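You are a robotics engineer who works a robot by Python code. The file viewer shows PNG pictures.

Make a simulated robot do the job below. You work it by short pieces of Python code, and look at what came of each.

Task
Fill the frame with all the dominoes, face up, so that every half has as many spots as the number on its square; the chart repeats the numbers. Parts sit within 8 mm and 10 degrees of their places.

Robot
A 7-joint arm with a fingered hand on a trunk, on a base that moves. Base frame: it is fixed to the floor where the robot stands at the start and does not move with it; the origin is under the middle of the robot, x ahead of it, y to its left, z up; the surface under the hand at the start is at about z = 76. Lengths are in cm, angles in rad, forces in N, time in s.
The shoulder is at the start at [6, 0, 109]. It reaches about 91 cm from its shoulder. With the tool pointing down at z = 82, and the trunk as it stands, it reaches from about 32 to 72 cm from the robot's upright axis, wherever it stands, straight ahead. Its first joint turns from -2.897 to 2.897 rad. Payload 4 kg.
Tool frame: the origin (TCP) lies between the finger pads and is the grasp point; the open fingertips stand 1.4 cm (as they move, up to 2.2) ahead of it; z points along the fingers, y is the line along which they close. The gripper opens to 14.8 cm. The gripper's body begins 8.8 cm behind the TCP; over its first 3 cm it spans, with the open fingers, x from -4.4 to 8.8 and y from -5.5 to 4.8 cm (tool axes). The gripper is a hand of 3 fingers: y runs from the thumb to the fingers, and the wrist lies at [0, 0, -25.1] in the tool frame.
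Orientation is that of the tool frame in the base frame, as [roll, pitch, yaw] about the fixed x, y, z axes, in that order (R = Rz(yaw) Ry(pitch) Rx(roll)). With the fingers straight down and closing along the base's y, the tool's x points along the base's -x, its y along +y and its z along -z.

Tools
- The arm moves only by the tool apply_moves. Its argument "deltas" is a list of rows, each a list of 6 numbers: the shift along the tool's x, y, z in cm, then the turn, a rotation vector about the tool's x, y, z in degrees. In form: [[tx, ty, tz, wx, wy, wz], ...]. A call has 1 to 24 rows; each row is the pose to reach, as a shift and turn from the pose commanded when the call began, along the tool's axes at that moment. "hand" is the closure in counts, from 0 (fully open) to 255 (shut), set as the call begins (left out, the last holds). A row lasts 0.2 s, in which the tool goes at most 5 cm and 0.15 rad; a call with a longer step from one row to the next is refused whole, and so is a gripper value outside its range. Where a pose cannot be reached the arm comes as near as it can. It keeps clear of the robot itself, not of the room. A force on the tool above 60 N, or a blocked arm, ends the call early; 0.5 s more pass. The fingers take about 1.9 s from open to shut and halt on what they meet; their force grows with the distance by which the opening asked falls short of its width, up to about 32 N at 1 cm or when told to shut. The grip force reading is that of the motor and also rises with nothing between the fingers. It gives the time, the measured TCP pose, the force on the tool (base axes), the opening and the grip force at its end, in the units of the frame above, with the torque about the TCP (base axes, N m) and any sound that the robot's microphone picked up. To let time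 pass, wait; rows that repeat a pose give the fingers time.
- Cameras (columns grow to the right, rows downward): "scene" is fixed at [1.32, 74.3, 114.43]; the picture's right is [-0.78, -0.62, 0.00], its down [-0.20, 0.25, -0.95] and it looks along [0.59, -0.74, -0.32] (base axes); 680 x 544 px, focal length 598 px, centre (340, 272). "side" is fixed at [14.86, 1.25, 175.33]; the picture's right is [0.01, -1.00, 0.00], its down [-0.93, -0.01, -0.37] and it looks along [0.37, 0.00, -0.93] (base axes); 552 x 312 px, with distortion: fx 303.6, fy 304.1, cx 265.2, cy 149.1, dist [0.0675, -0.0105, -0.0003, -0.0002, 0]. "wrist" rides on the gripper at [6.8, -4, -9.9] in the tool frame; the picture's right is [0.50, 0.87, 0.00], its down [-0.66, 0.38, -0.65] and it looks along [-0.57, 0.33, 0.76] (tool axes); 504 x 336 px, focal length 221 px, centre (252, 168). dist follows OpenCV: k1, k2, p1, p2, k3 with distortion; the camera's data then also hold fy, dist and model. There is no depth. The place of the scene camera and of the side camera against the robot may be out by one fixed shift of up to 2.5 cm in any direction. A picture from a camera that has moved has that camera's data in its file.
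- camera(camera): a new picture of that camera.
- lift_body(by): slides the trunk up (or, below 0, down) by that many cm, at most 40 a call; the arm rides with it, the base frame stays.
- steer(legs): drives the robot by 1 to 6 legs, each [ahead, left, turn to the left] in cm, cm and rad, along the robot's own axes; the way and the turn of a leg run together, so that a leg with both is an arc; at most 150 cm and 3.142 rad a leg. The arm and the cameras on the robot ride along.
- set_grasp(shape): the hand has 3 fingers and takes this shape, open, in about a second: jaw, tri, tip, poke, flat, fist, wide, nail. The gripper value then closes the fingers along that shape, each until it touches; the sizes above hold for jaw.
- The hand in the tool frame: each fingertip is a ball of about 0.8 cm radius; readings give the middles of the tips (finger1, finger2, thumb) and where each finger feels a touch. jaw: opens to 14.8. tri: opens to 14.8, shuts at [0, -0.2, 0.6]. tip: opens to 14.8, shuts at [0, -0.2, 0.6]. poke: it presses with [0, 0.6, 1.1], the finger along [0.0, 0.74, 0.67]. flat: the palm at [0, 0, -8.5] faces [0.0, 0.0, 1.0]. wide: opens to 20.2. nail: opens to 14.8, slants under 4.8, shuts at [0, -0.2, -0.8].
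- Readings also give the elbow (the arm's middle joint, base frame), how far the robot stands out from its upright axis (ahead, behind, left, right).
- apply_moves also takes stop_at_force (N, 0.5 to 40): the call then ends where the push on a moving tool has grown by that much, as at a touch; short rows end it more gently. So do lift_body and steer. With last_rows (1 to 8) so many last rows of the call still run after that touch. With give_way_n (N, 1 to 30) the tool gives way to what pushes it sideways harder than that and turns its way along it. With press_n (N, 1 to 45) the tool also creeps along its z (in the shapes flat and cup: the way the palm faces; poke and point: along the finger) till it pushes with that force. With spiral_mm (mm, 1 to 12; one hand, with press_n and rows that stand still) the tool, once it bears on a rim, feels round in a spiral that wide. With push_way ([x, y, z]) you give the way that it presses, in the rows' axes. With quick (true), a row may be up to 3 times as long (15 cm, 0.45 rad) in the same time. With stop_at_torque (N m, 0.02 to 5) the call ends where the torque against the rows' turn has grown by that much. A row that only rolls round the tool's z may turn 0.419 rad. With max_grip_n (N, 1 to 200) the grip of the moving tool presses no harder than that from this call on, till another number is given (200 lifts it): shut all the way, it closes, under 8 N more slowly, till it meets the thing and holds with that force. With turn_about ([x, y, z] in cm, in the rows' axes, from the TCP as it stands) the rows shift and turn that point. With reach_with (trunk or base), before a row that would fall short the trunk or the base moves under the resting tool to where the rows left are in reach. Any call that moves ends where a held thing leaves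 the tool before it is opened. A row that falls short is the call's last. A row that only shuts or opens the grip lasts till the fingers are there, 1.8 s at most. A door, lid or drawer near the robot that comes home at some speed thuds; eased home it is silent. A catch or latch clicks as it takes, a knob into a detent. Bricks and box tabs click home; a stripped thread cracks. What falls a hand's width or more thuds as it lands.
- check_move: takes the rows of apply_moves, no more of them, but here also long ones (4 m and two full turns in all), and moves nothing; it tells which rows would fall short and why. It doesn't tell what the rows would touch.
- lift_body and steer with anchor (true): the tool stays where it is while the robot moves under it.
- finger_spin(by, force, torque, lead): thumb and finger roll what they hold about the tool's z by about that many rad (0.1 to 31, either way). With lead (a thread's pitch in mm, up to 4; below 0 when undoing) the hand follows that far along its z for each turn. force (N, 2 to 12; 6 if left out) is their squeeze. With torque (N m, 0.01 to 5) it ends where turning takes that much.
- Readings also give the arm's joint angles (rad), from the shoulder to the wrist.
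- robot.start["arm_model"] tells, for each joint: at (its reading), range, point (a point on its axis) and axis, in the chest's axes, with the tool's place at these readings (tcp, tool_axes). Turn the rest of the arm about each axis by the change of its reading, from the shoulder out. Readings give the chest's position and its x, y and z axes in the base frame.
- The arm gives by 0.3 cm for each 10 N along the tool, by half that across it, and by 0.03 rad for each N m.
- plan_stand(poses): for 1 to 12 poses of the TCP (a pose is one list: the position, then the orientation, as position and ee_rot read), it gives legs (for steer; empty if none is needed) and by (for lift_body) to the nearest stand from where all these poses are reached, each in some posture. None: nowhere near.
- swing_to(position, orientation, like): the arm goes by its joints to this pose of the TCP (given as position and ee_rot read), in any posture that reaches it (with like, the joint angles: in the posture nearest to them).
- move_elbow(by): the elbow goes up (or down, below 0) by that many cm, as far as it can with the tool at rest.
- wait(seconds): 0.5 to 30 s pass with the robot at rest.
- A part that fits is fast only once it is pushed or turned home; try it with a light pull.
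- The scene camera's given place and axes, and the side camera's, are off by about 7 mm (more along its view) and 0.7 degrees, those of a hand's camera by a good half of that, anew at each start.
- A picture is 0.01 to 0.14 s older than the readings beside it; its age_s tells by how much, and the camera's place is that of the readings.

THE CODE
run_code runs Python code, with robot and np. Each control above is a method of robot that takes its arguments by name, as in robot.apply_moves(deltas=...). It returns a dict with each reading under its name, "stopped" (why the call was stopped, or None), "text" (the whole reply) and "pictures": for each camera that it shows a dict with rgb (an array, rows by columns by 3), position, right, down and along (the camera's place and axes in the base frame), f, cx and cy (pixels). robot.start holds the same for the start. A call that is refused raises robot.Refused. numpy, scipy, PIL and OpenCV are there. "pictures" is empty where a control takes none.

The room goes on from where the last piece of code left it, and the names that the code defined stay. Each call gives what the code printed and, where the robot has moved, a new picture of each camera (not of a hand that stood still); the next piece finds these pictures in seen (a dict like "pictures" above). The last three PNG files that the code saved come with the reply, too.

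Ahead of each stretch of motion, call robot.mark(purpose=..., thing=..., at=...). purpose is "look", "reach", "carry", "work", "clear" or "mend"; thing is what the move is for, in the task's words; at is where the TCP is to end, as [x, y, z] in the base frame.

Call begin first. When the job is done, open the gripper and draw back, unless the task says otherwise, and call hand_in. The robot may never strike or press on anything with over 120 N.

Request:
begin()

```text
The code runs in /workdir/runs/start0.
time_s: 0.0
position: [37.14, -3.0, 104.28]
ee_rot: [-3.14, 0.0, -3.141]
contact_force: [-0.8, 0.2, 0.2]
torque: [0.04, 0.0, 0.02]
grip_width: 14.77
grasp_force: 0.1
shape: jaw
fingertips: [[7.03, 4.1, 0.63], [-7.14, 4.08, 0.59], [-0.05, -8.19, 0.59]]
joint angles: [-0.147, -0.061, -0.236, 2.168, -0.016, 1.033, -1.651]
elbow: [7.66, -0.55, 142.63]
trunk travel left (down, up): [-52.5, 6.5]
robot x, y, heading: [0.4, -0.03, -0.001]
stands out: [45.4, 28.5, 32.7, 26.1]
chest position: [-0.03, -0.01, 108.92]
chest axes: [[1.0, 0.0, 0.0], [0.0, 1.0, -0.0001], [0.0, 0.0001, 1.0]]
at 0 s; pictures: scene, wrist, side
```

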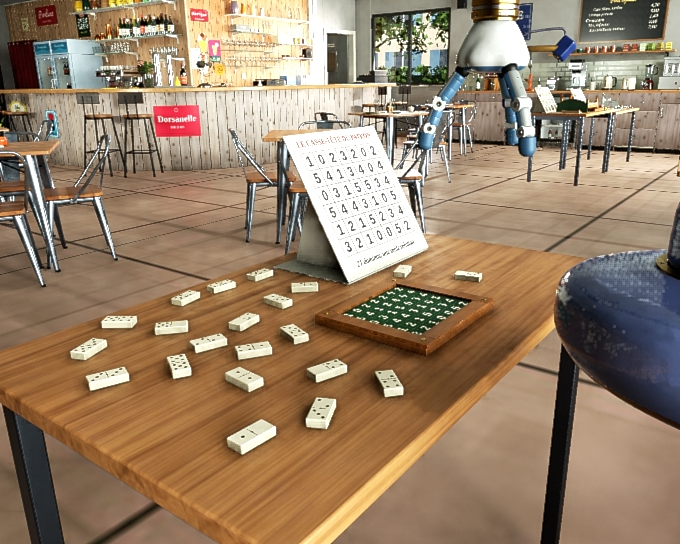

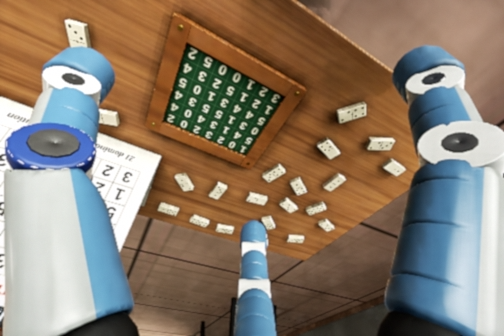

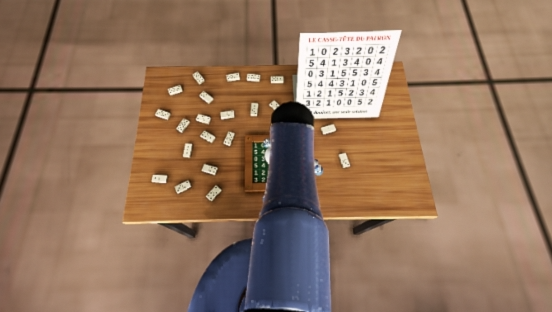

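```python
import numpy as np, cv2, json
from PIL import Image
print(robot.start.keys())
for k,p in robot.start['pictures'].items():
    print(k,{a:(b if a!='rgb' else b.shape) for a,b in p.items()})
print(robot.start['arm_model'])
print(robot.start['text'])
P0=robot.start['pictures']
def up(img,box,s,name):
    x0,y0,x1,y1=box
    c=img[y0:y1,x0:x1]
    c=cv2.resize(c,None,fx=s,fy=s,interpolation=cv2.INTER_CUBIC)
    Image.fromarray(c).save(name)
up(P0['scene']['rgb'],(260,120,450,300),6,'a.png')
up(P0['scene']['rgb'],(50,250,510,470),3,'b.png')
up(P0['side']['rgb'],(120,20,440,230),4,'c.png')
```

```text
dict_keys(['stopped', 'text', 'time_s', 'position', 'ee_rot', 'contact_force', 'torque', 'grip_width', 'grasp_force', 'shape', 'fingertips', 'joint angles', 'elbow', 'trunk travel left (down, up)', 'robot x, y, heading', 'stands out', 'chest position', 'chest axes', 'pictures', 'arm_model'])
scene {'position': array([  1.32,  74.3 , 114.43]), 'right': array([-0.7835, -0.6213,  0.    ]), 'down': array([-0.1968,  0.2482, -0.9485]), 'along': array([ 0.5894, -0.7432, -0.3167]), 'f': 597.5, 'cx': 340.0, 'cy': 272.0, 'age_s': 0.07, 'rgb': (544, 680, 3)}
wrist {'position': array([ 30.38,  -6.97, 114.3 ]), 'right': array([-4.998e-01,  8.661e-01, -7.000e-04]), 'down': array([0.6547, 0.3784, 0.6543]), 'along': array([ 0.567 ,  0.3265, -0.7562]), 'f': 221.4, 'cx': 252.0, 'cy': 168.0, 'age_s': 0.046, 'rgb': (336, 504, 3)}
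side {'position': array([ 14.86,   1.25, 175.33]), 'right': array([ 0.008, -1.   ,  0.   ]), 'down': array([-0.9273, -0.0074, -0.3741]), 'along': array([ 0.3741,  0.003 , -0.9274]), 'f': 303.6, 'cx': 265.2, 'cy': 149.1, 'fy': 304.1, 'dist': array([ 0.0675, -0.0105, -0.0003, -0.0002,  0.    ]), 'model': 'radial', 'age_s': 0.057, 'rgb': (312, 552, 3)}
{'at': [-0.14678, -0.06056, -0.2351, 2.16718, -0.01641, 1.03341, -1.65021], 'range': [[-2.86234, 2.86234], [-1.46608, 2.05949], [-2.56563, 2.56563], [0.03491, 2.56563], [-2.86234, 2.86234], [-2.00713, 2.00713], [-3.00197, 3.00197]], 'point': [[6.0, -0.01, -16.17], [6.0, -0.01, 0.02], [5.4, -0.1, 10.1], [7.62, -0.63, 33.83], [18.34, -1.54, 31.67], [37.17, -3.04, 20.41], [37.17, -3.04, 13.41]], 'axis': [[0.0, 0.0001, -1.0], [-0.1462, 0.9893, 0.0001], [-0.0598, -0.0089, 0.9982], [0.0878, 0.996, 0.0141], [0.8563, -0.0682, -0.5119], [0.0795, 0.9968, 0.0001], [0.0, 0.0001, -1.0]], 'slides': [False, False, False, False, False, False, False], 'tcp': [37.17, -3.04, -4.66], 'tool_axes': [[-1.0, 0.0001, 0.0], [0.0001, 1.0, 0.0001], [0.0, 0.0001, -1.0]]}
time_s: 0.0
position: [37.14, -3.0, 104.28]
ee_rot: [-3.14, 0.0, -3.141]
contact_force: [-0.8, 0.2, 0.2]
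torque: [0.04, 0.0, 0.02]
grip_width: 14.77
grasp_force: 0.1
shape: jaw
fingertips: [[7.03, 4.1, 0.63], [-7.14, 4.08, 0.59], [-0.05, -8.19, 0.59]]
joint angles: [-0.147, -0.061, -0.236, 2.168, -0.016, 1.033, -1.651]
elbow: [7.66, -0.55, 142.63]
trunk travel left (down, up): [-52.5, 6.5]
robot x, y, heading: [0.4, -0.03, -0.001]
stands out: [45.4, 28.5, 32.7, 26.1]
chest position: [-0.03, -0.01, 108.92]
chest axes: [[1.0, 0.0, 0.0], [0.0, 1.0, -0.0001], [0.0, 0.0001, 1.0]]
at 0 s; pictures: a.png, b.png, c.png
```

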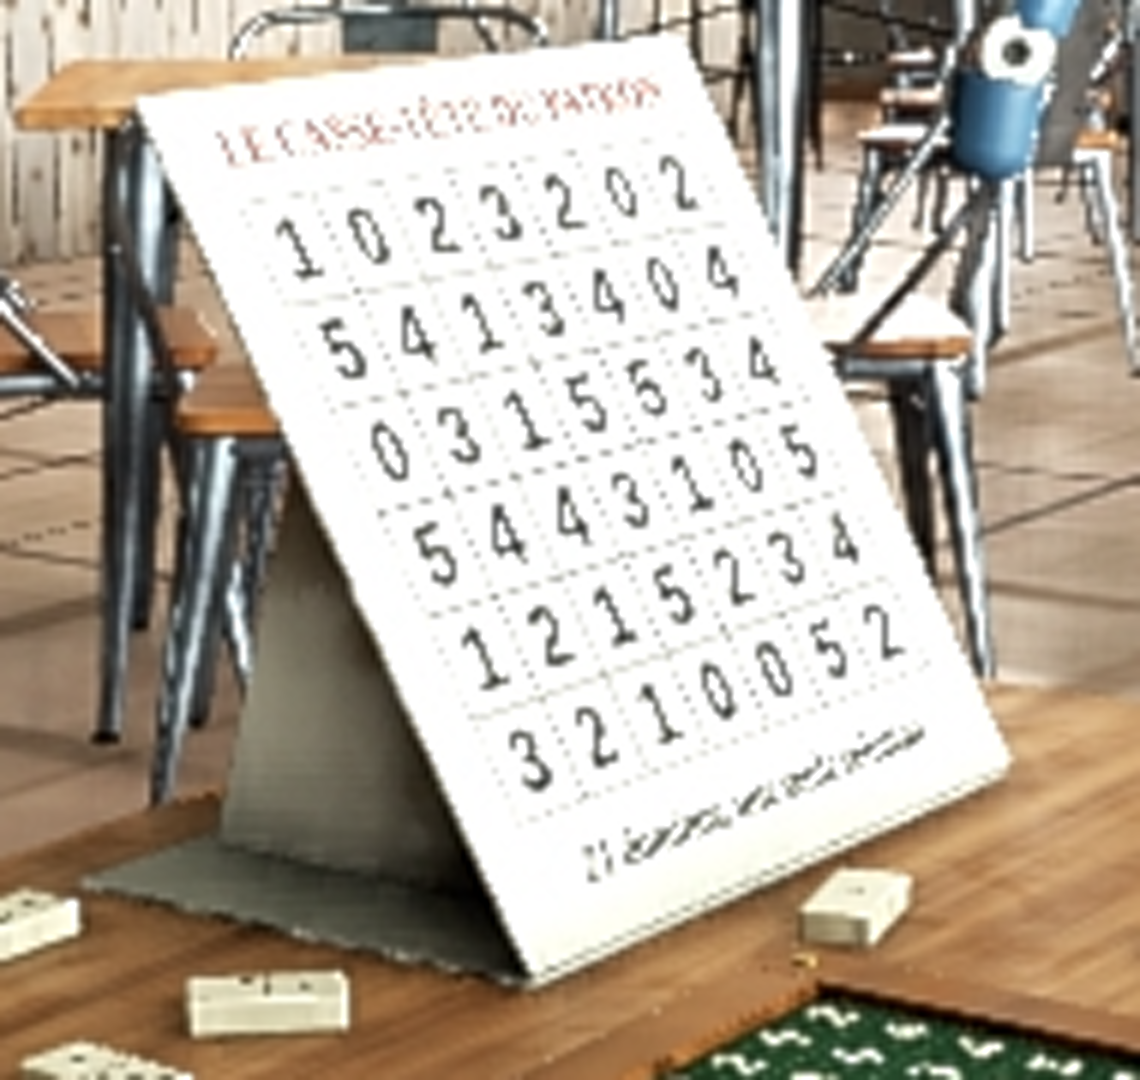

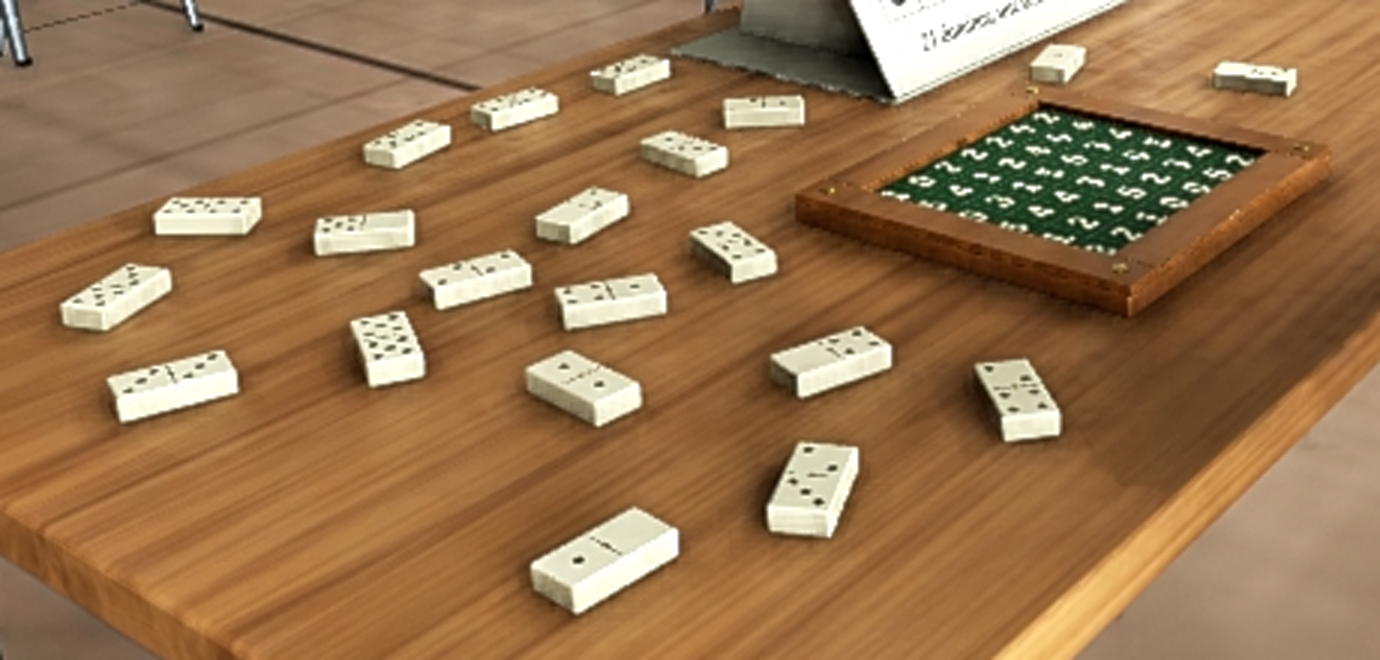

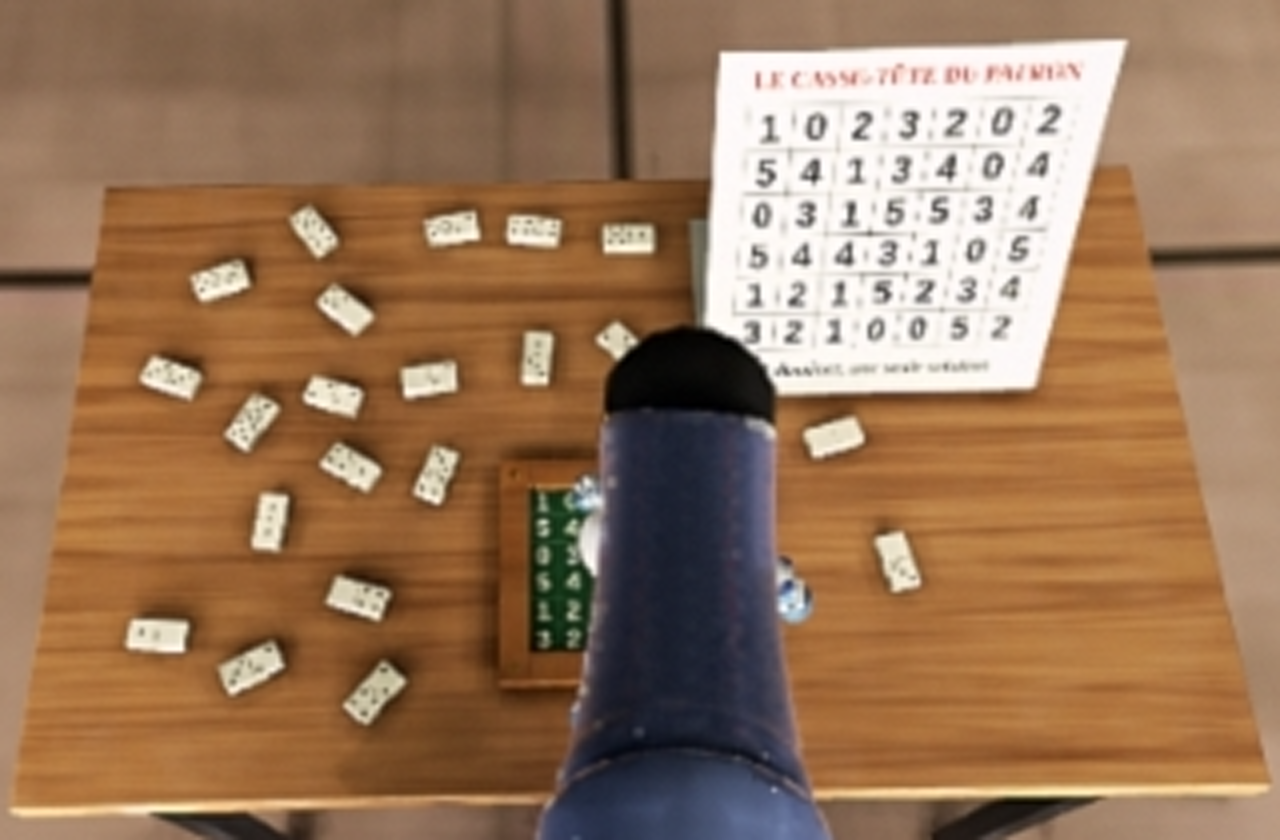

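```python
G=np.array([[1,0,2,3,2,0,2],[5,4,1,3,4,0,4],[0,3,1,5,5,3,4],[5,4,4,3,1,0,5],[1,2,1,5,2,3,4],[3,2,1,0,0,5,2]])
sols=[]
def rec(occ,used,cur):
    f=np.argwhere(~occ)
    if len(f)==0: sols.append(list(cur)); return
    r,c=f[0]
    for r2,c2 in((r,c+1),(r+1,c)):
        if r2<6 and c2<7 and not occ[r2,c2]:
            k=tuple(sorted((G[r,c],G[r2,c2])))
            if k in used: continue
            occ[r,c]=occ[r2,c2]=True
            rec(occ,used|{k},cur+[((int(r),int(c)),(int(r2),int(c2)))])
            occ[r,c]=occ[r2,c2]=False
rec(np.zeros((6,7),bool),set(),[])
print(len(sols))
SOL=sols[0]
L=[['']*7 for _ in range(6)]
for i,(a,b) in enumerate(SOL):
    L[a[0]][a[1]]=L[b[0]][b[1]]=chr(65+i)
    print(chr(65+i),a,b,G[a],G[b])
for r in range(6): print(' '.join(L[r][c]+str(G[r,c]) for c in range(7)))
S={}
for cam in['scene','side','wrist']:
    ims=[robot.camera(camera=cam)['pictures'][cam]['rgb'].astype(float) for i in range(6)]
    print(cam,np.std(ims,axis=0).mean())
    S[cam]=np.mean(ims,axis=0).round().astype(np.uint8)
up(S['wrist'],(0,0,504,336),3,'a.png')
up(S['scene'],(300,255,510,365),7,'b.png')
up(S['side'],(135,55,300,215),8,'c.png')
```

```text
1
A (0, 0) (1, 0) 1 5
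B (0, 1) (1, 1) 0 4
C (0, 2) (1, 2) 2 1
D (0, 3) (1, 3) 3 3
E (0, 4) (1, 4) 2 4
F (0, 5) (0, 6) 0 2
G (1, 5) (2, 5) 0 3
H (1, 6) (2, 6) 4 4
I (2, 0) (3, 0) 0 5
J (2, 1) (3, 1) 3 4
K (2, 2) (3, 2) 1 4
L (2, 3) (2, 4) 5 5
M (3, 3) (4, 3) 3 5
N (3, 4) (3, 5) 1 0
O (3, 6) (4, 6) 5 4
P (4, 0) (5, 0) 1 3
Q (4, 1) (5, 1) 2 2
R (4, 2) (5, 2) 1 1
S (4, 4) (4, 5) 2 3
T (5, 3) (5, 4) 0 0
U (5, 5) (5, 6) 5 2
A1 B0 C2 D3 E2 F0 F2
A5 B4 C1 D3 E4 G0 H4
I0 J3 K1 L5 L5 G3 H4
I5 J4 K4 M3 N1 N0 O5
P1 Q2 R1 M5 S2 S3 O4
P3 Q2 R1 T0 T0 U5 U2
scene 0.6724470491917955
side 0.6623863284183209
wrist 5.529304945816398
at 0 s; pictures: a.png, b.png, c.png
```

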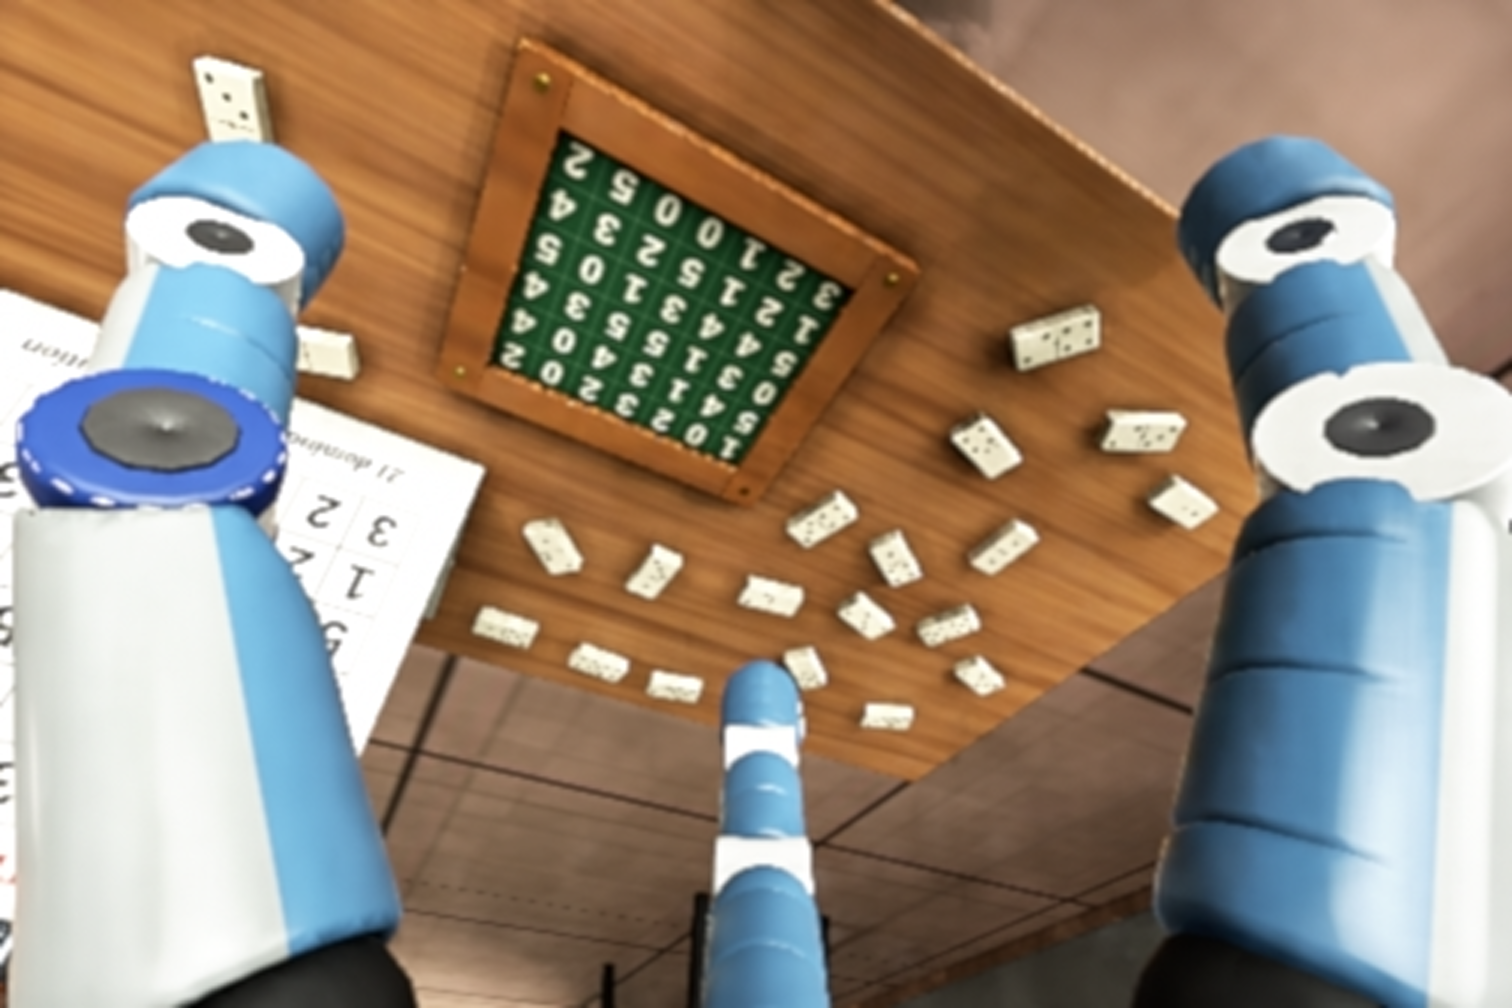

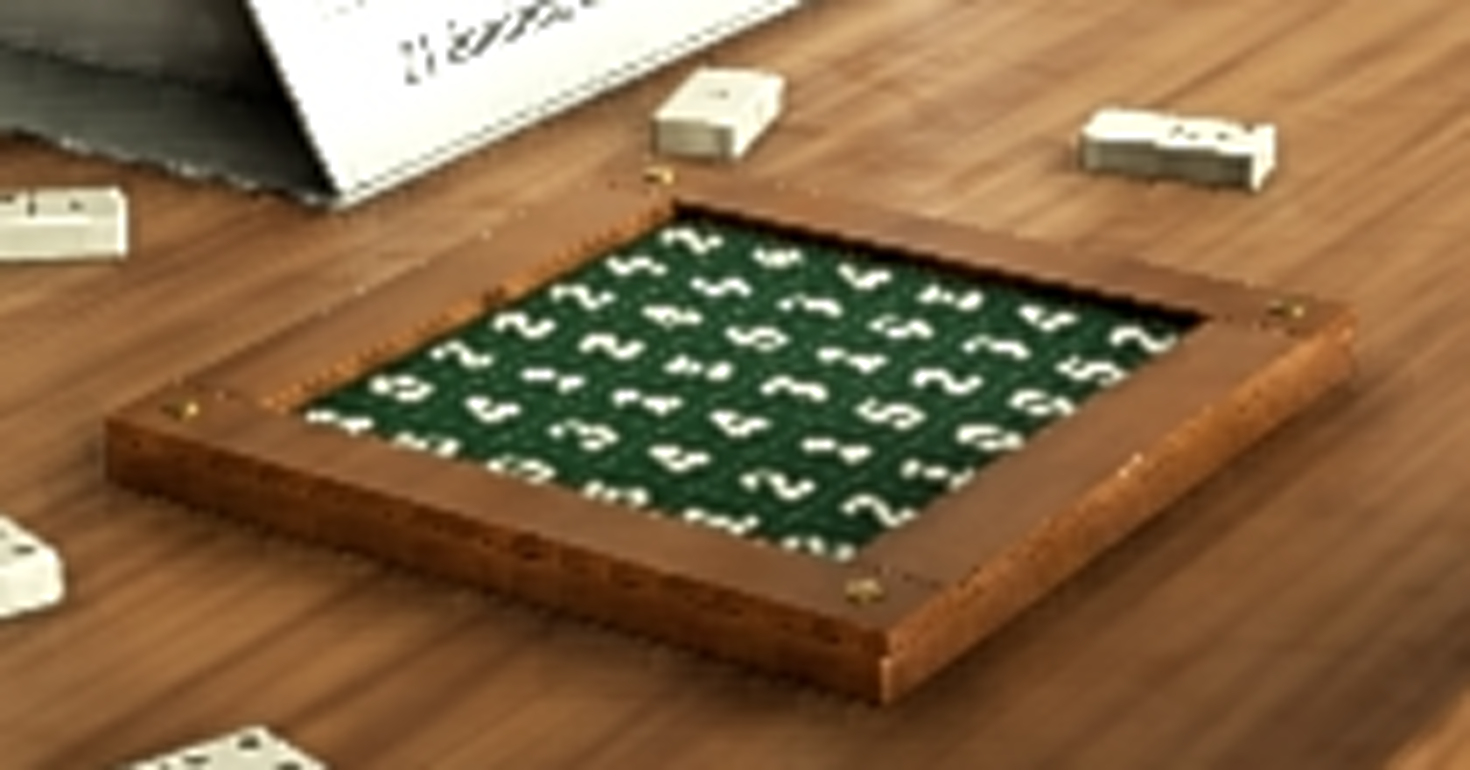

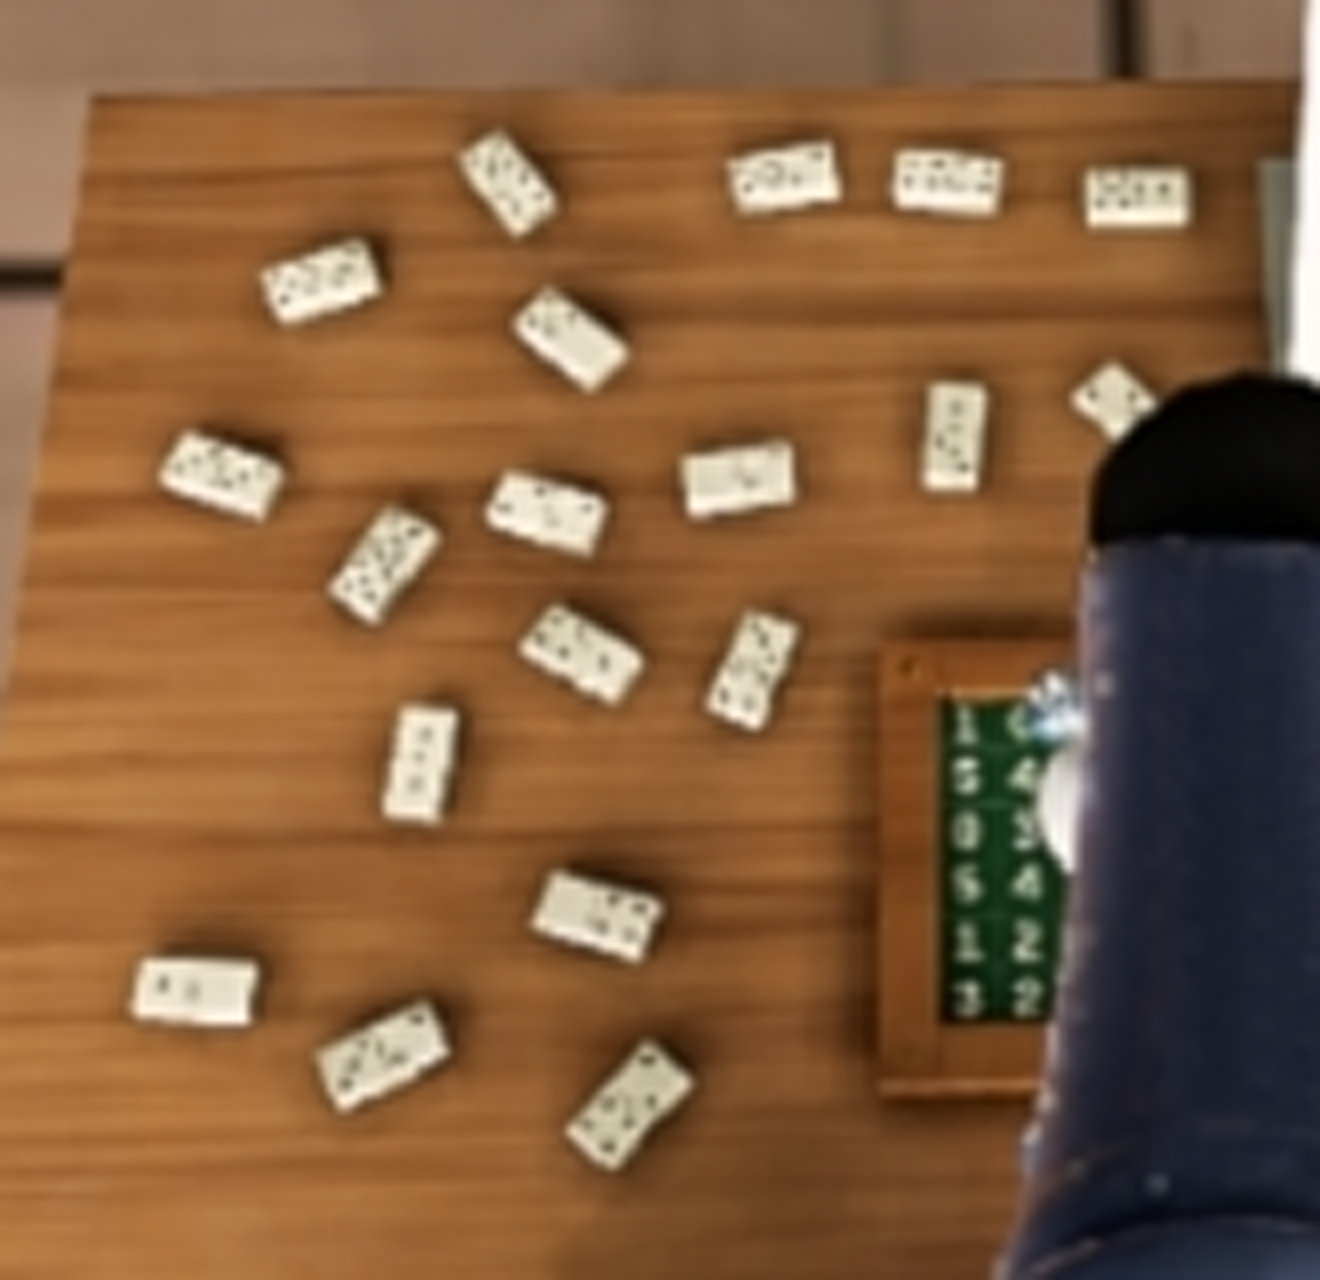

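```python
from scipy.spatial.transform import Rotation as Rot
from scipy.optimize import least_squares
def mkcam(p):
    R=np.array([p['right'],p['down'],p['along']],float)
    u,s,vt=np.linalg.svd(R);R=u@vt
    return dict(R=R,t=np.array(p['position'],float),f=p['f'],fy=p.get('fy',p['f']),cx=p['cx'],cy=p['cy'],dist=np.array(p.get('dist',np.zeros(5))))
def proj(c,X):
    X=np.asarray(X,float);Y=(X-c['t'])@c['R'].T
    x=Y[...,0]/Y[...,2];y=Y[...,1]/Y[...,2]
    k1,k2,p1,p2,k3=c['dist'];r2=x*x+y*y;k=1+k1*r2+k2*r2*r2+k3*r2**3
    xd=x*k+2*p1*x*y+p2*(r2+2*x*x);yd=y*k+p1*(r2+2*y*y)+2*p2*x*y
    return np.stack([c['f']*xd+c['cx']-0.5,c['fy']*yd+c['cy']-0.5],-1)   # pixel index coords
def ray(c,uv):
    uv=np.asarray(uv,float).reshape(-1,1,2)+0.5
    K=np.array([[c['f'],0,c['cx']],[0,c['fy'],c['cy']],[0,0,1]])
    n=cv2.undistortPoints(uv,K,c['dist']).reshape(-1,2)
    return np.c_[n,np.ones(len(n))]@c['R']
def hit(c,uv,z):
    d=ray(c,uv);return c['t']+d*((z-c['t'][2])/d[:,2])[:,None]
def rect(c,img,z,x0,x1,y0,y1,s):
    xs=x1-(np.arange(int((x1-x0)*s))+.5)/s;ys=y1-(np.arange(int((y1-y0)*s))+.5)/s
    X,Y=np.meshgrid(xs,ys,indexing='ij')
    uv=proj(c,np.stack([X,Y,np.full_like(X,z)],-1)).astype(np.float32)
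    return cv2.remap(img,uv[...,0],uv[...,1],cv2.INTER_CUBIC)
def gridon(im,x0,x1,y0,y1,s,st=5):
    im=im.copy()
    for x in range(int(np.ceil(x0/st)*st),int(x1)+1,st):
        r=int((x1-x)*s);cv2.line(im,(0,r),(12,r),(0,255,255),1);cv2.putText(im,str(x),(14,r+4),0,.45,(0,255,255),1)
        for y in range(int(np.ceil(y0/st)*st),int(y1)+1,st):
            cv2.drawMarker(im,(int((y1-y)*s),r),(0,255,255),0,6)
    for y in range(int(np.ceil(y0/st)*st),int(y1)+1,st):
        q=int((y1-y)*s);cv2.putText(im,str(y),(q-8,14),0,.45,(0,255,255),1)
    return im
C0={k:mkcam(P0[k]) for k in P0}
for k,n in zip(['scene','side','wrist'],'abc'):
    box=(25,85,-30,50,17)
    Image.fromarray(gridon(rect(C0[k],S[k],77.2,*box),*box)).save(n+'.png')
```

```text
at 0 s; pictures: a.png, b.png, c.png
```

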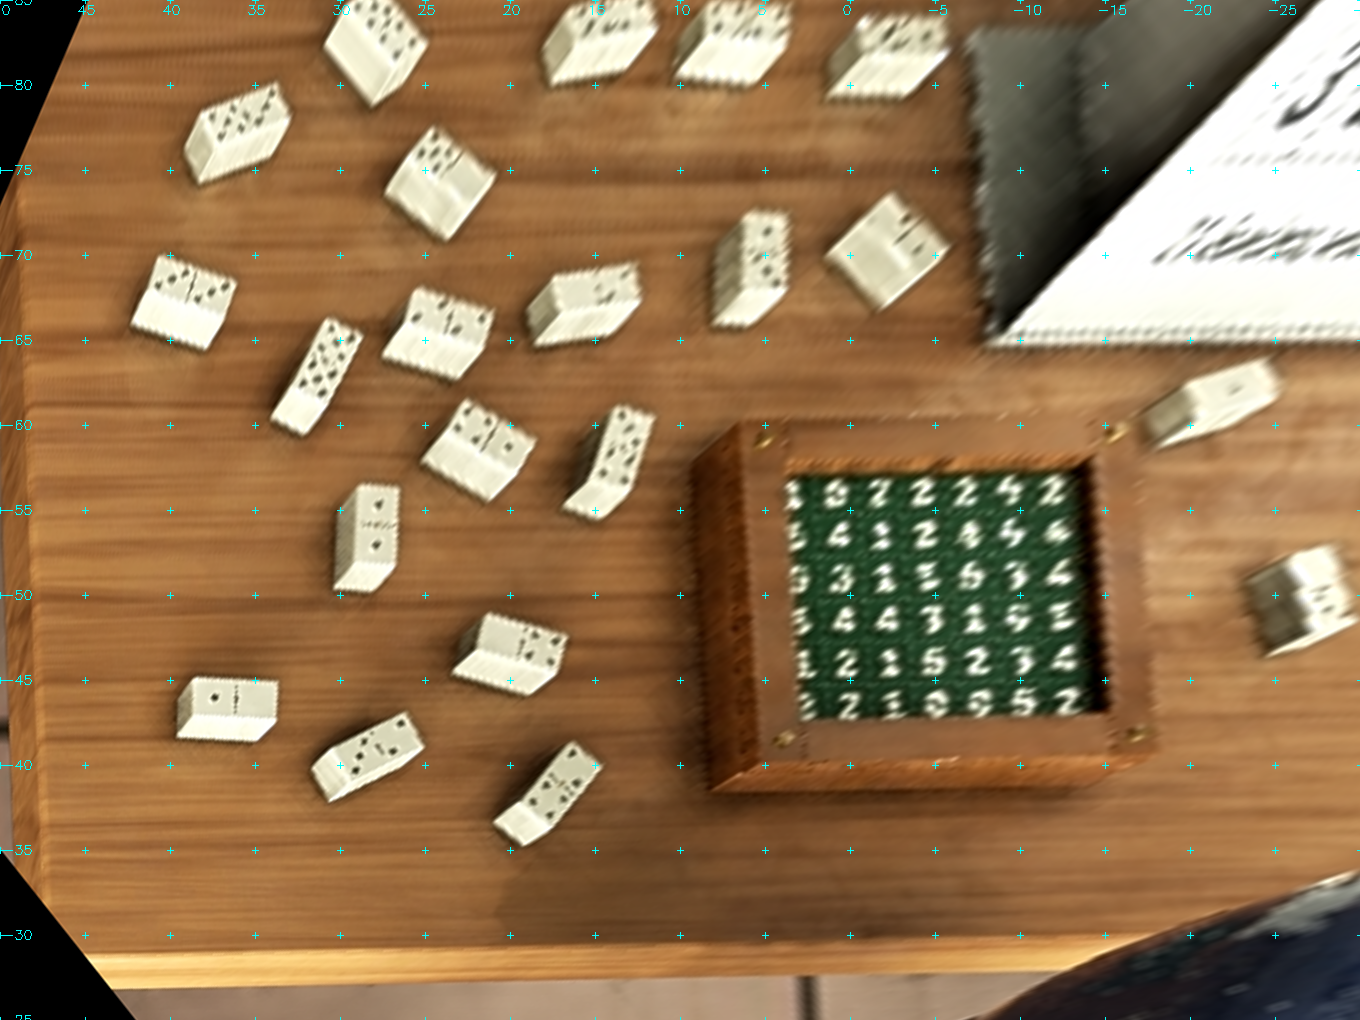

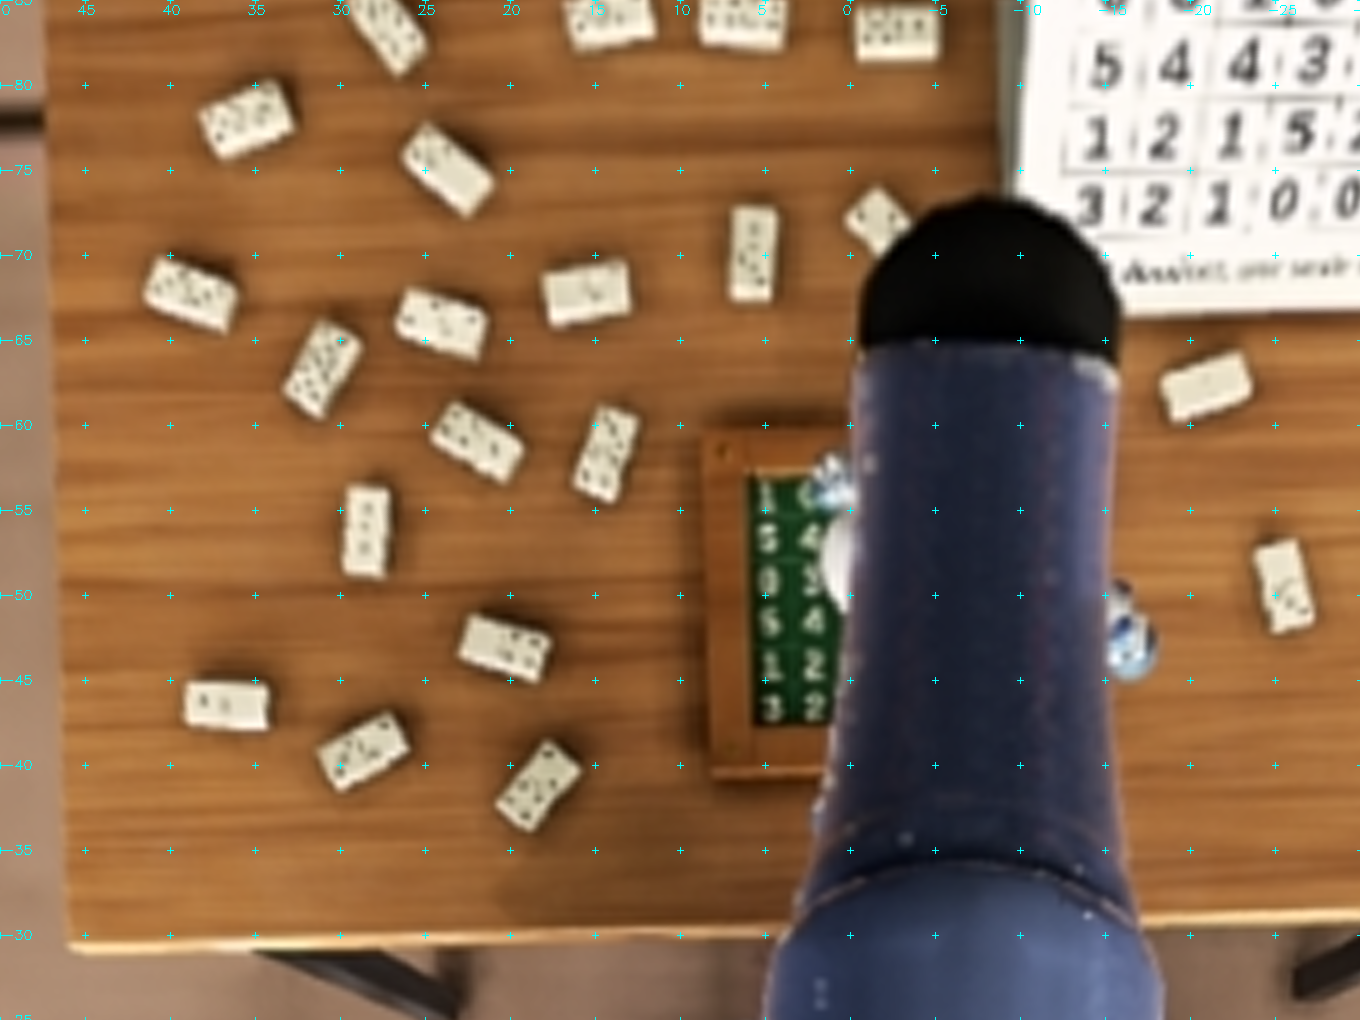

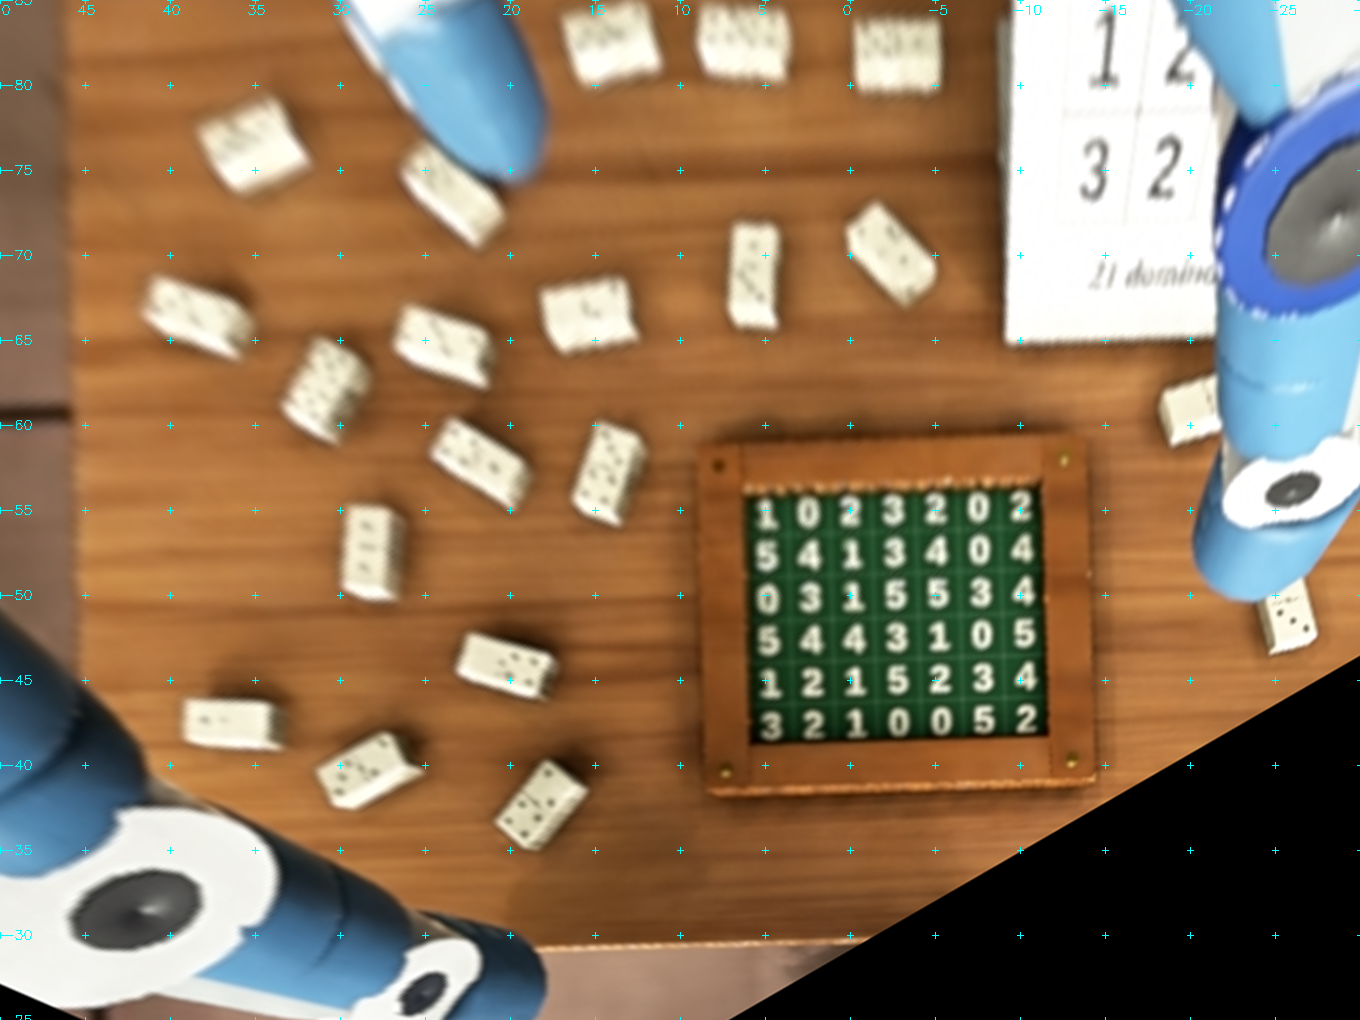

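```python
from scipy.ndimage import map_coordinates, gaussian_filter
# rough poses (x,y,yaw deg of long axis) from the rectified side view
D0=[(43.2,36.6,88),(40.3,28.6,-60),(38.2,18.3,-38),(46.3,20.4,76),(53.2,28.4,-3),(58.6,22,60),(57.8,14.4,-18),(62.8,31,-32),(65.6,24.1,73),(67.3,15.5,-80),(67.3,38.8,70),(74.5,23.6,50),(77.5,35.6,-68),(83,27.3,35),(83.3,14.3,-82),(83.2,6.3,87),(82.7,-2.8,90),(69.6,5.7,-2),(70.8,-2.5,42),(61.8,-21,-72),(50,-25.5,14)]
def boxpts(p,dims,z0):
    x,y,a=p;L,W,H=dims;u=np.array([np.cos(a),np.sin(a),0]);v=np.array([-np.sin(a),np.cos(a),0])
    return np.array([np.array([x,y,z0+h*H])+i*L/2*u+j*W/2*v for h in(0,1) for i,j in((1,1),(-1,1),(-1,-1),(1,-1))])
def adj(c,d):
    c=dict(c);c['t']=c['t']+d[:3];c['R']=c['R']@Rot.from_rotvec(d[3:6]).as_matrix().T;return c
def white(img): 
    return img[...,2].astype(float)
# blob centroids first
def blobs(img,th):
    m=((img[...,2]>th)&(img[...,0].astype(int)-img[...,2]<60)&(img[...,0].astype(int)>=img[...,2])).astype(np.uint8)
    m=cv2.morphologyEx(m,cv2.MORPH_CLOSE,np.ones((3,3),np.uint8))
    cs,_=cv2.findContours(m,cv2.RETR_EXTERNAL,cv2.CHAIN_APPROX_NONE)
    out=[]
    for c in cs:
        h=cv2.convexHull(c);M=cv2.moments(h)
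        if 40<M['m00']<2500: out.append((M['m10']/M['m00'],M['m01']/M['m00'],M['m00']))
    return np.array(out)
def cent(c,p,dims,z0):
    h=cv2.convexHull(proj(c,boxpts(p,dims,z0)).astype(np.float32));M=cv2.moments(h);return np.array([M['m10']/M['m00'],M['m01']/M['m00']]),M['m00']
DP=np.array([(x,y,np.radians(a)) for x,y,a in D0]);dims=np.array([4.8,2.4,1.2]);z0=76.
obs=[]
for k in C0:
    B=blobs(S[k],120)
    for i,p in enumerate(DP):
        q,A=cent(C0[k],p,dims,z0);d=np.linalg.norm(B[:,:2]-q,axis=1);j=d.argmin()
        if d[j]<14 and .6<B[j,2]/A<1.3 and not(k=='side' and i==18) and not(k=='wrist' and i in(11,13,19,20)): obs.append((k,i,B[j,:2]))
print({k:sum(o[0]==k for o in obs) for k in C0})
KS=['scene','side','wrist'];SIG={'scene':[1.5]*3+[.012]*3,'side':[1.5]*3+[.012]*3,'wrist':[.3]*3+[.005]*3}
def f(v):
    cs={k:adj(C0[k],v[6*n:6*n+6]) for n,k in enumerate(KS)};z=v[18];P=v[19:].reshape(-1,2)
    r=[(proj(cs[k],[*P[i],z+.6])-q)/.6 for k,i,q in obs]
    r+=[v[6*n:6*n+6]/SIG[k] for n,k in enumerate(KS)]+[[(z-76)/.4]]
    return np.concatenate(r)
s=least_squares(f,np.r_[np.zeros(18),76,DP[:,:2].ravel()],loss='soft_l1');v=s.x
print(v[:19].round(3),np.abs(s.fun).mean())
DP[:,:2]=v[19:].reshape(-1,2);CD=v[:18].copy();z0=v[18]
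def edge_obs(c,Wimg,pts,rng=2.5,step=1.5,mingrad=12,trim=.15):
    uv=proj(c,pts);h=cv2.convexHull(uv.astype(np.float32),returnPoints=False).ravel();cen=uv.mean(0);out=[]
    ts=np.arange(-rng,rng+.01,.1)
    for a,b in zip(h,np.roll(h,-1)):
        d=uv[b]-uv[a];l=np.linalg.norm(d)
        if l<2.5: continue
        n=np.array([d[1],-d[0]])/l
        if n@(uv[a]-cen)<0:n=-n
        for t in np.linspace(max(trim,1.2/l),1-max(trim,1.2/l),max(1,int(l/step))):
            q=uv[a]+t*d;pp=q+ts[:,None]*n
            if pp.min()<1 or pp[:,0].max()>Wimg.shape[1]-2 or pp[:,1].max()>Wimg.shape[0]-2: continue
            pr=map_coordinates(Wimg,[pp[:,1],pp[:,0]],order=3,prefilter=False)
            g=-np.gradient(pr,.1);j=g.argmax()
            if g[j]<mingrad or j<2 or j>len(ts)-3: continue
            out.append((a,b,*(q+ts[j]*n)))
    return np.array(out).reshape(-1,4)
def edge_res(c,pts,o):
    uv=proj(c,pts);a=uv[o[:,0].astype(int)];b=uv[o[:,1].astype(int)];d=b-a;n=np.c_[d[:,1],-d[:,0]]/np.linalg.norm(d,axis=1)[:,None]
    n*=np.sign(((a-uv.mean(0))*n).sum(1))[:,None]
    return ((o[:,2:4]-a)*n).sum(1)
WI={k:white(S[k]) for k in KS}
bias=np.zeros(3)
for it in range(4):
    cs={k:adj(C0[k],CD[6*n:6*n+6]) for n,k in enumerate(KS)}
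    EO=[(k,i,edge_obs(cs[k],WI[k],boxpts(DP[i],dims,z0),rng=2.5 if it<2 else 1.5)) for k,i,_ in obs]
    def f(v):
        cs={k:adj(C0[k],v[6*n:6*n+6]) for n,k in enumerate(KS)};z=v[18];dm=v[19:22];b=dict(zip(KS,v[22:25]));P=v[25:].reshape(-1,3)
        r=[(edge_res(cs[k],boxpts(P[i],dm,z),o)-b[k])/.4 for k,i,o in EO if len(o)]
        r+=[v[6*n:6*n+6]/SIG[k] for n,k in enumerate(KS)]+[[(z-76)/.4],v[22:25]/.3]
        return np.concatenate(r)
    s=least_squares(f,np.r_[CD,z0,dims,bias,DP.ravel()],loss='soft_l1',x_scale='jac',max_nfev=15);v=s.x
    CD=v[:18];z0=v[18];dims=v[19:22];bias=v[22:25];DP=v[25:].reshape(-1,3)
    print(z0.round(2),dims.round(3),bias.round(2),np.abs(s.fun).mean()*.4)
print(CD.round(3).reshape(3,6));print(np.c_[np.arange(21),DP[:,:2],np.degrees(DP[:,2])].round(1))
CS={k:adj(C0[k],CD[6*n:6*n+6]) for n,k in enumerate(KS)}
def patch(c,img,p,z,s=40,m=(3,1.7)):
    us=(np.arange(int(2*m[0]*s))+.5)/s-m[0];vs=m[1]-(np.arange(int(2*m[1]*s))+.5)/s
    U,V=np.meshgrid(us,vs);a=p[2]
    X=np.stack([p[0]+U*np.cos(a)-V*np.sin(a),p[1]+U*np.sin(a)+V*np.cos(a),np.full_like(U,z)],-1)
    uv=proj(c,X).astype(np.float32);return cv2.remap(img,uv[...,0],uv[...,1],cv2.INTER_CUBIC)
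rows=[]
for i in range(21):
    r=np.hstack([patch(CS[k],S[k],DP[i],z0+dims[2],s=26) for k in KS]);cv2.putText(r,str(i),(0,14),0,.55,(0,255,255),2);rows.append(r)
Image.fromarray(np.hstack([np.vstack(rows[j*7:j*7+7]) for j in range(3)])).save('a.png')
```

```text
{'scene': 19, 'wrist': 17, 'side': 20}
[-5.3000e-01 -3.3100e-01 -2.3150e+00 -2.0000e-03 -2.2000e-02  5.0000e-03
 -1.0830e+00 -5.2000e-02  6.2100e-01  3.0000e-03  1.0000e-03 -1.0000e-03
  5.6000e-02  1.5000e-02 -1.6000e-02  3.0000e-03 -2.0000e-03 -1.0000e-03
  7.6079e+01] 0.28601933834785337
76.2 [4.702 2.318 1.041] [0.09 0.11 0.29] 0.18801758032205873
76.23 [4.713 2.328 1.036] [0.09 0.1  0.26] 0.21356293512274616
76.17 [4.713 2.32  1.041] [0.09 0.1  0.33] 0.1447375998695315
76.17 [4.712 2.32  1.041] [0.09 0.1  0.33] 0.145115281699756
[[-7.970e-01  3.020e-01 -1.736e+00 -1.000e-03 -1.900e-02  3.000e-03]
 [-1.183e+00 -4.330e-01  4.000e-01  8.000e-03 -1.000e-03 -0.000e+00]
 [ 6.700e-02  5.000e-03 -5.800e-02  9.000e-03 -1.000e-03 -1.000e-03]]
[[  0.   42.8  37.5  87.2]
 [  1.   40.   29.4 -63.4]
 [  2.   37.8  18.9 -40.2]
 [  3.   46.2  20.9  74.5]
 [  4.   53.1  29.1  -3.9]
 [  5.   58.4  22.4  58.3]
 [  6.   57.7  14.8 -19.2]
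 [  7.   62.8  31.8 -28.4]
 [  8.   65.5  24.7  71.9]
 [  9.   67.3  16.  -80.4]
 [ 10.   67.3  39.6  70.3]
 [ 11.   74.6  24.4  48.9]
 [ 12.   77.6  36.3 -68.7]
 [ 13.   83.2  28.   37.1]
 [ 14.   83.7  14.7 -78.6]
 [ 15.   83.5   6.7  83.5]
 [ 16.   82.6  -2.5  90.4]
 [ 17.   69.5   6.1  -3.6]
 [ 18.   70.7  -2.1  44.6]
 [ 19.   61.5 -20.8 -72.1]
 [ 20.   49.7 -25.4  13.8]]
at 0 s; pictures: a.png
```

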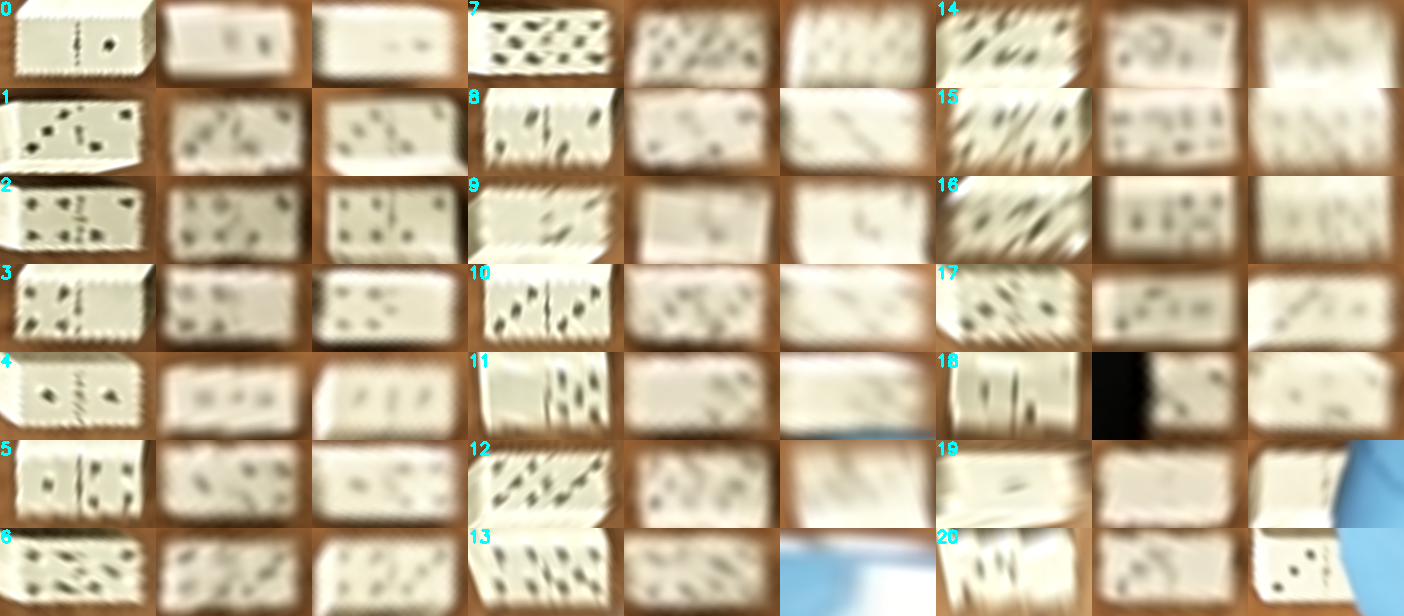

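```python
ID=[(0,1),(3,2),(4,2),(4,0),(1,1),(1,4),(4,3),(5,5),(2,2),(0,2),(3,3),(0,5),(5,3),(4,5),(5,2),(4,4),(1,5),(3,1),(1,2),(0,0),(3,0)]
print(len({tuple(sorted(i)) for i in ID}))
box=(36,62,-17,12,24)
ims=[]
for z in(77.2,77.9):
    ims.append(np.hstack([gridon(rect(CS[k],S[k],z,*box),*box) for k in('scene','wrist')]))
Image.fromarray(ims[0]).save('a.png');Image.fromarray(ims[1]).save('b.png')
# floor height by photo-consistency of the digits
for z in np.arange(76.2,78.2,.15):
    b=(43,55,-10,3,10)
    a=gaussian_filter(rect(CS['scene'],S['scene'],z,*b)[...,0].astype(float),2);w=gaussian_filter(rect(CS['wrist'],S['wrist'],z,*b)[...,0].astype(float),2)
    print(round(z,2),np.corrcoef(a.ravel(),w.ravel())[0,1].round(3))
```

```text
21
76.2 0.374
76.35 0.257
76.5 -0.085
76.65 -0.393
76.8 -0.461
76.95 -0.188
77.1 0.394
77.25 0.899
77.4 0.855
77.55 0.337
77.7 -0.237
77.85 -0.476
78.0 -0.332
78.15 0.036
at 0 s; pictures: a.png, b.png
```

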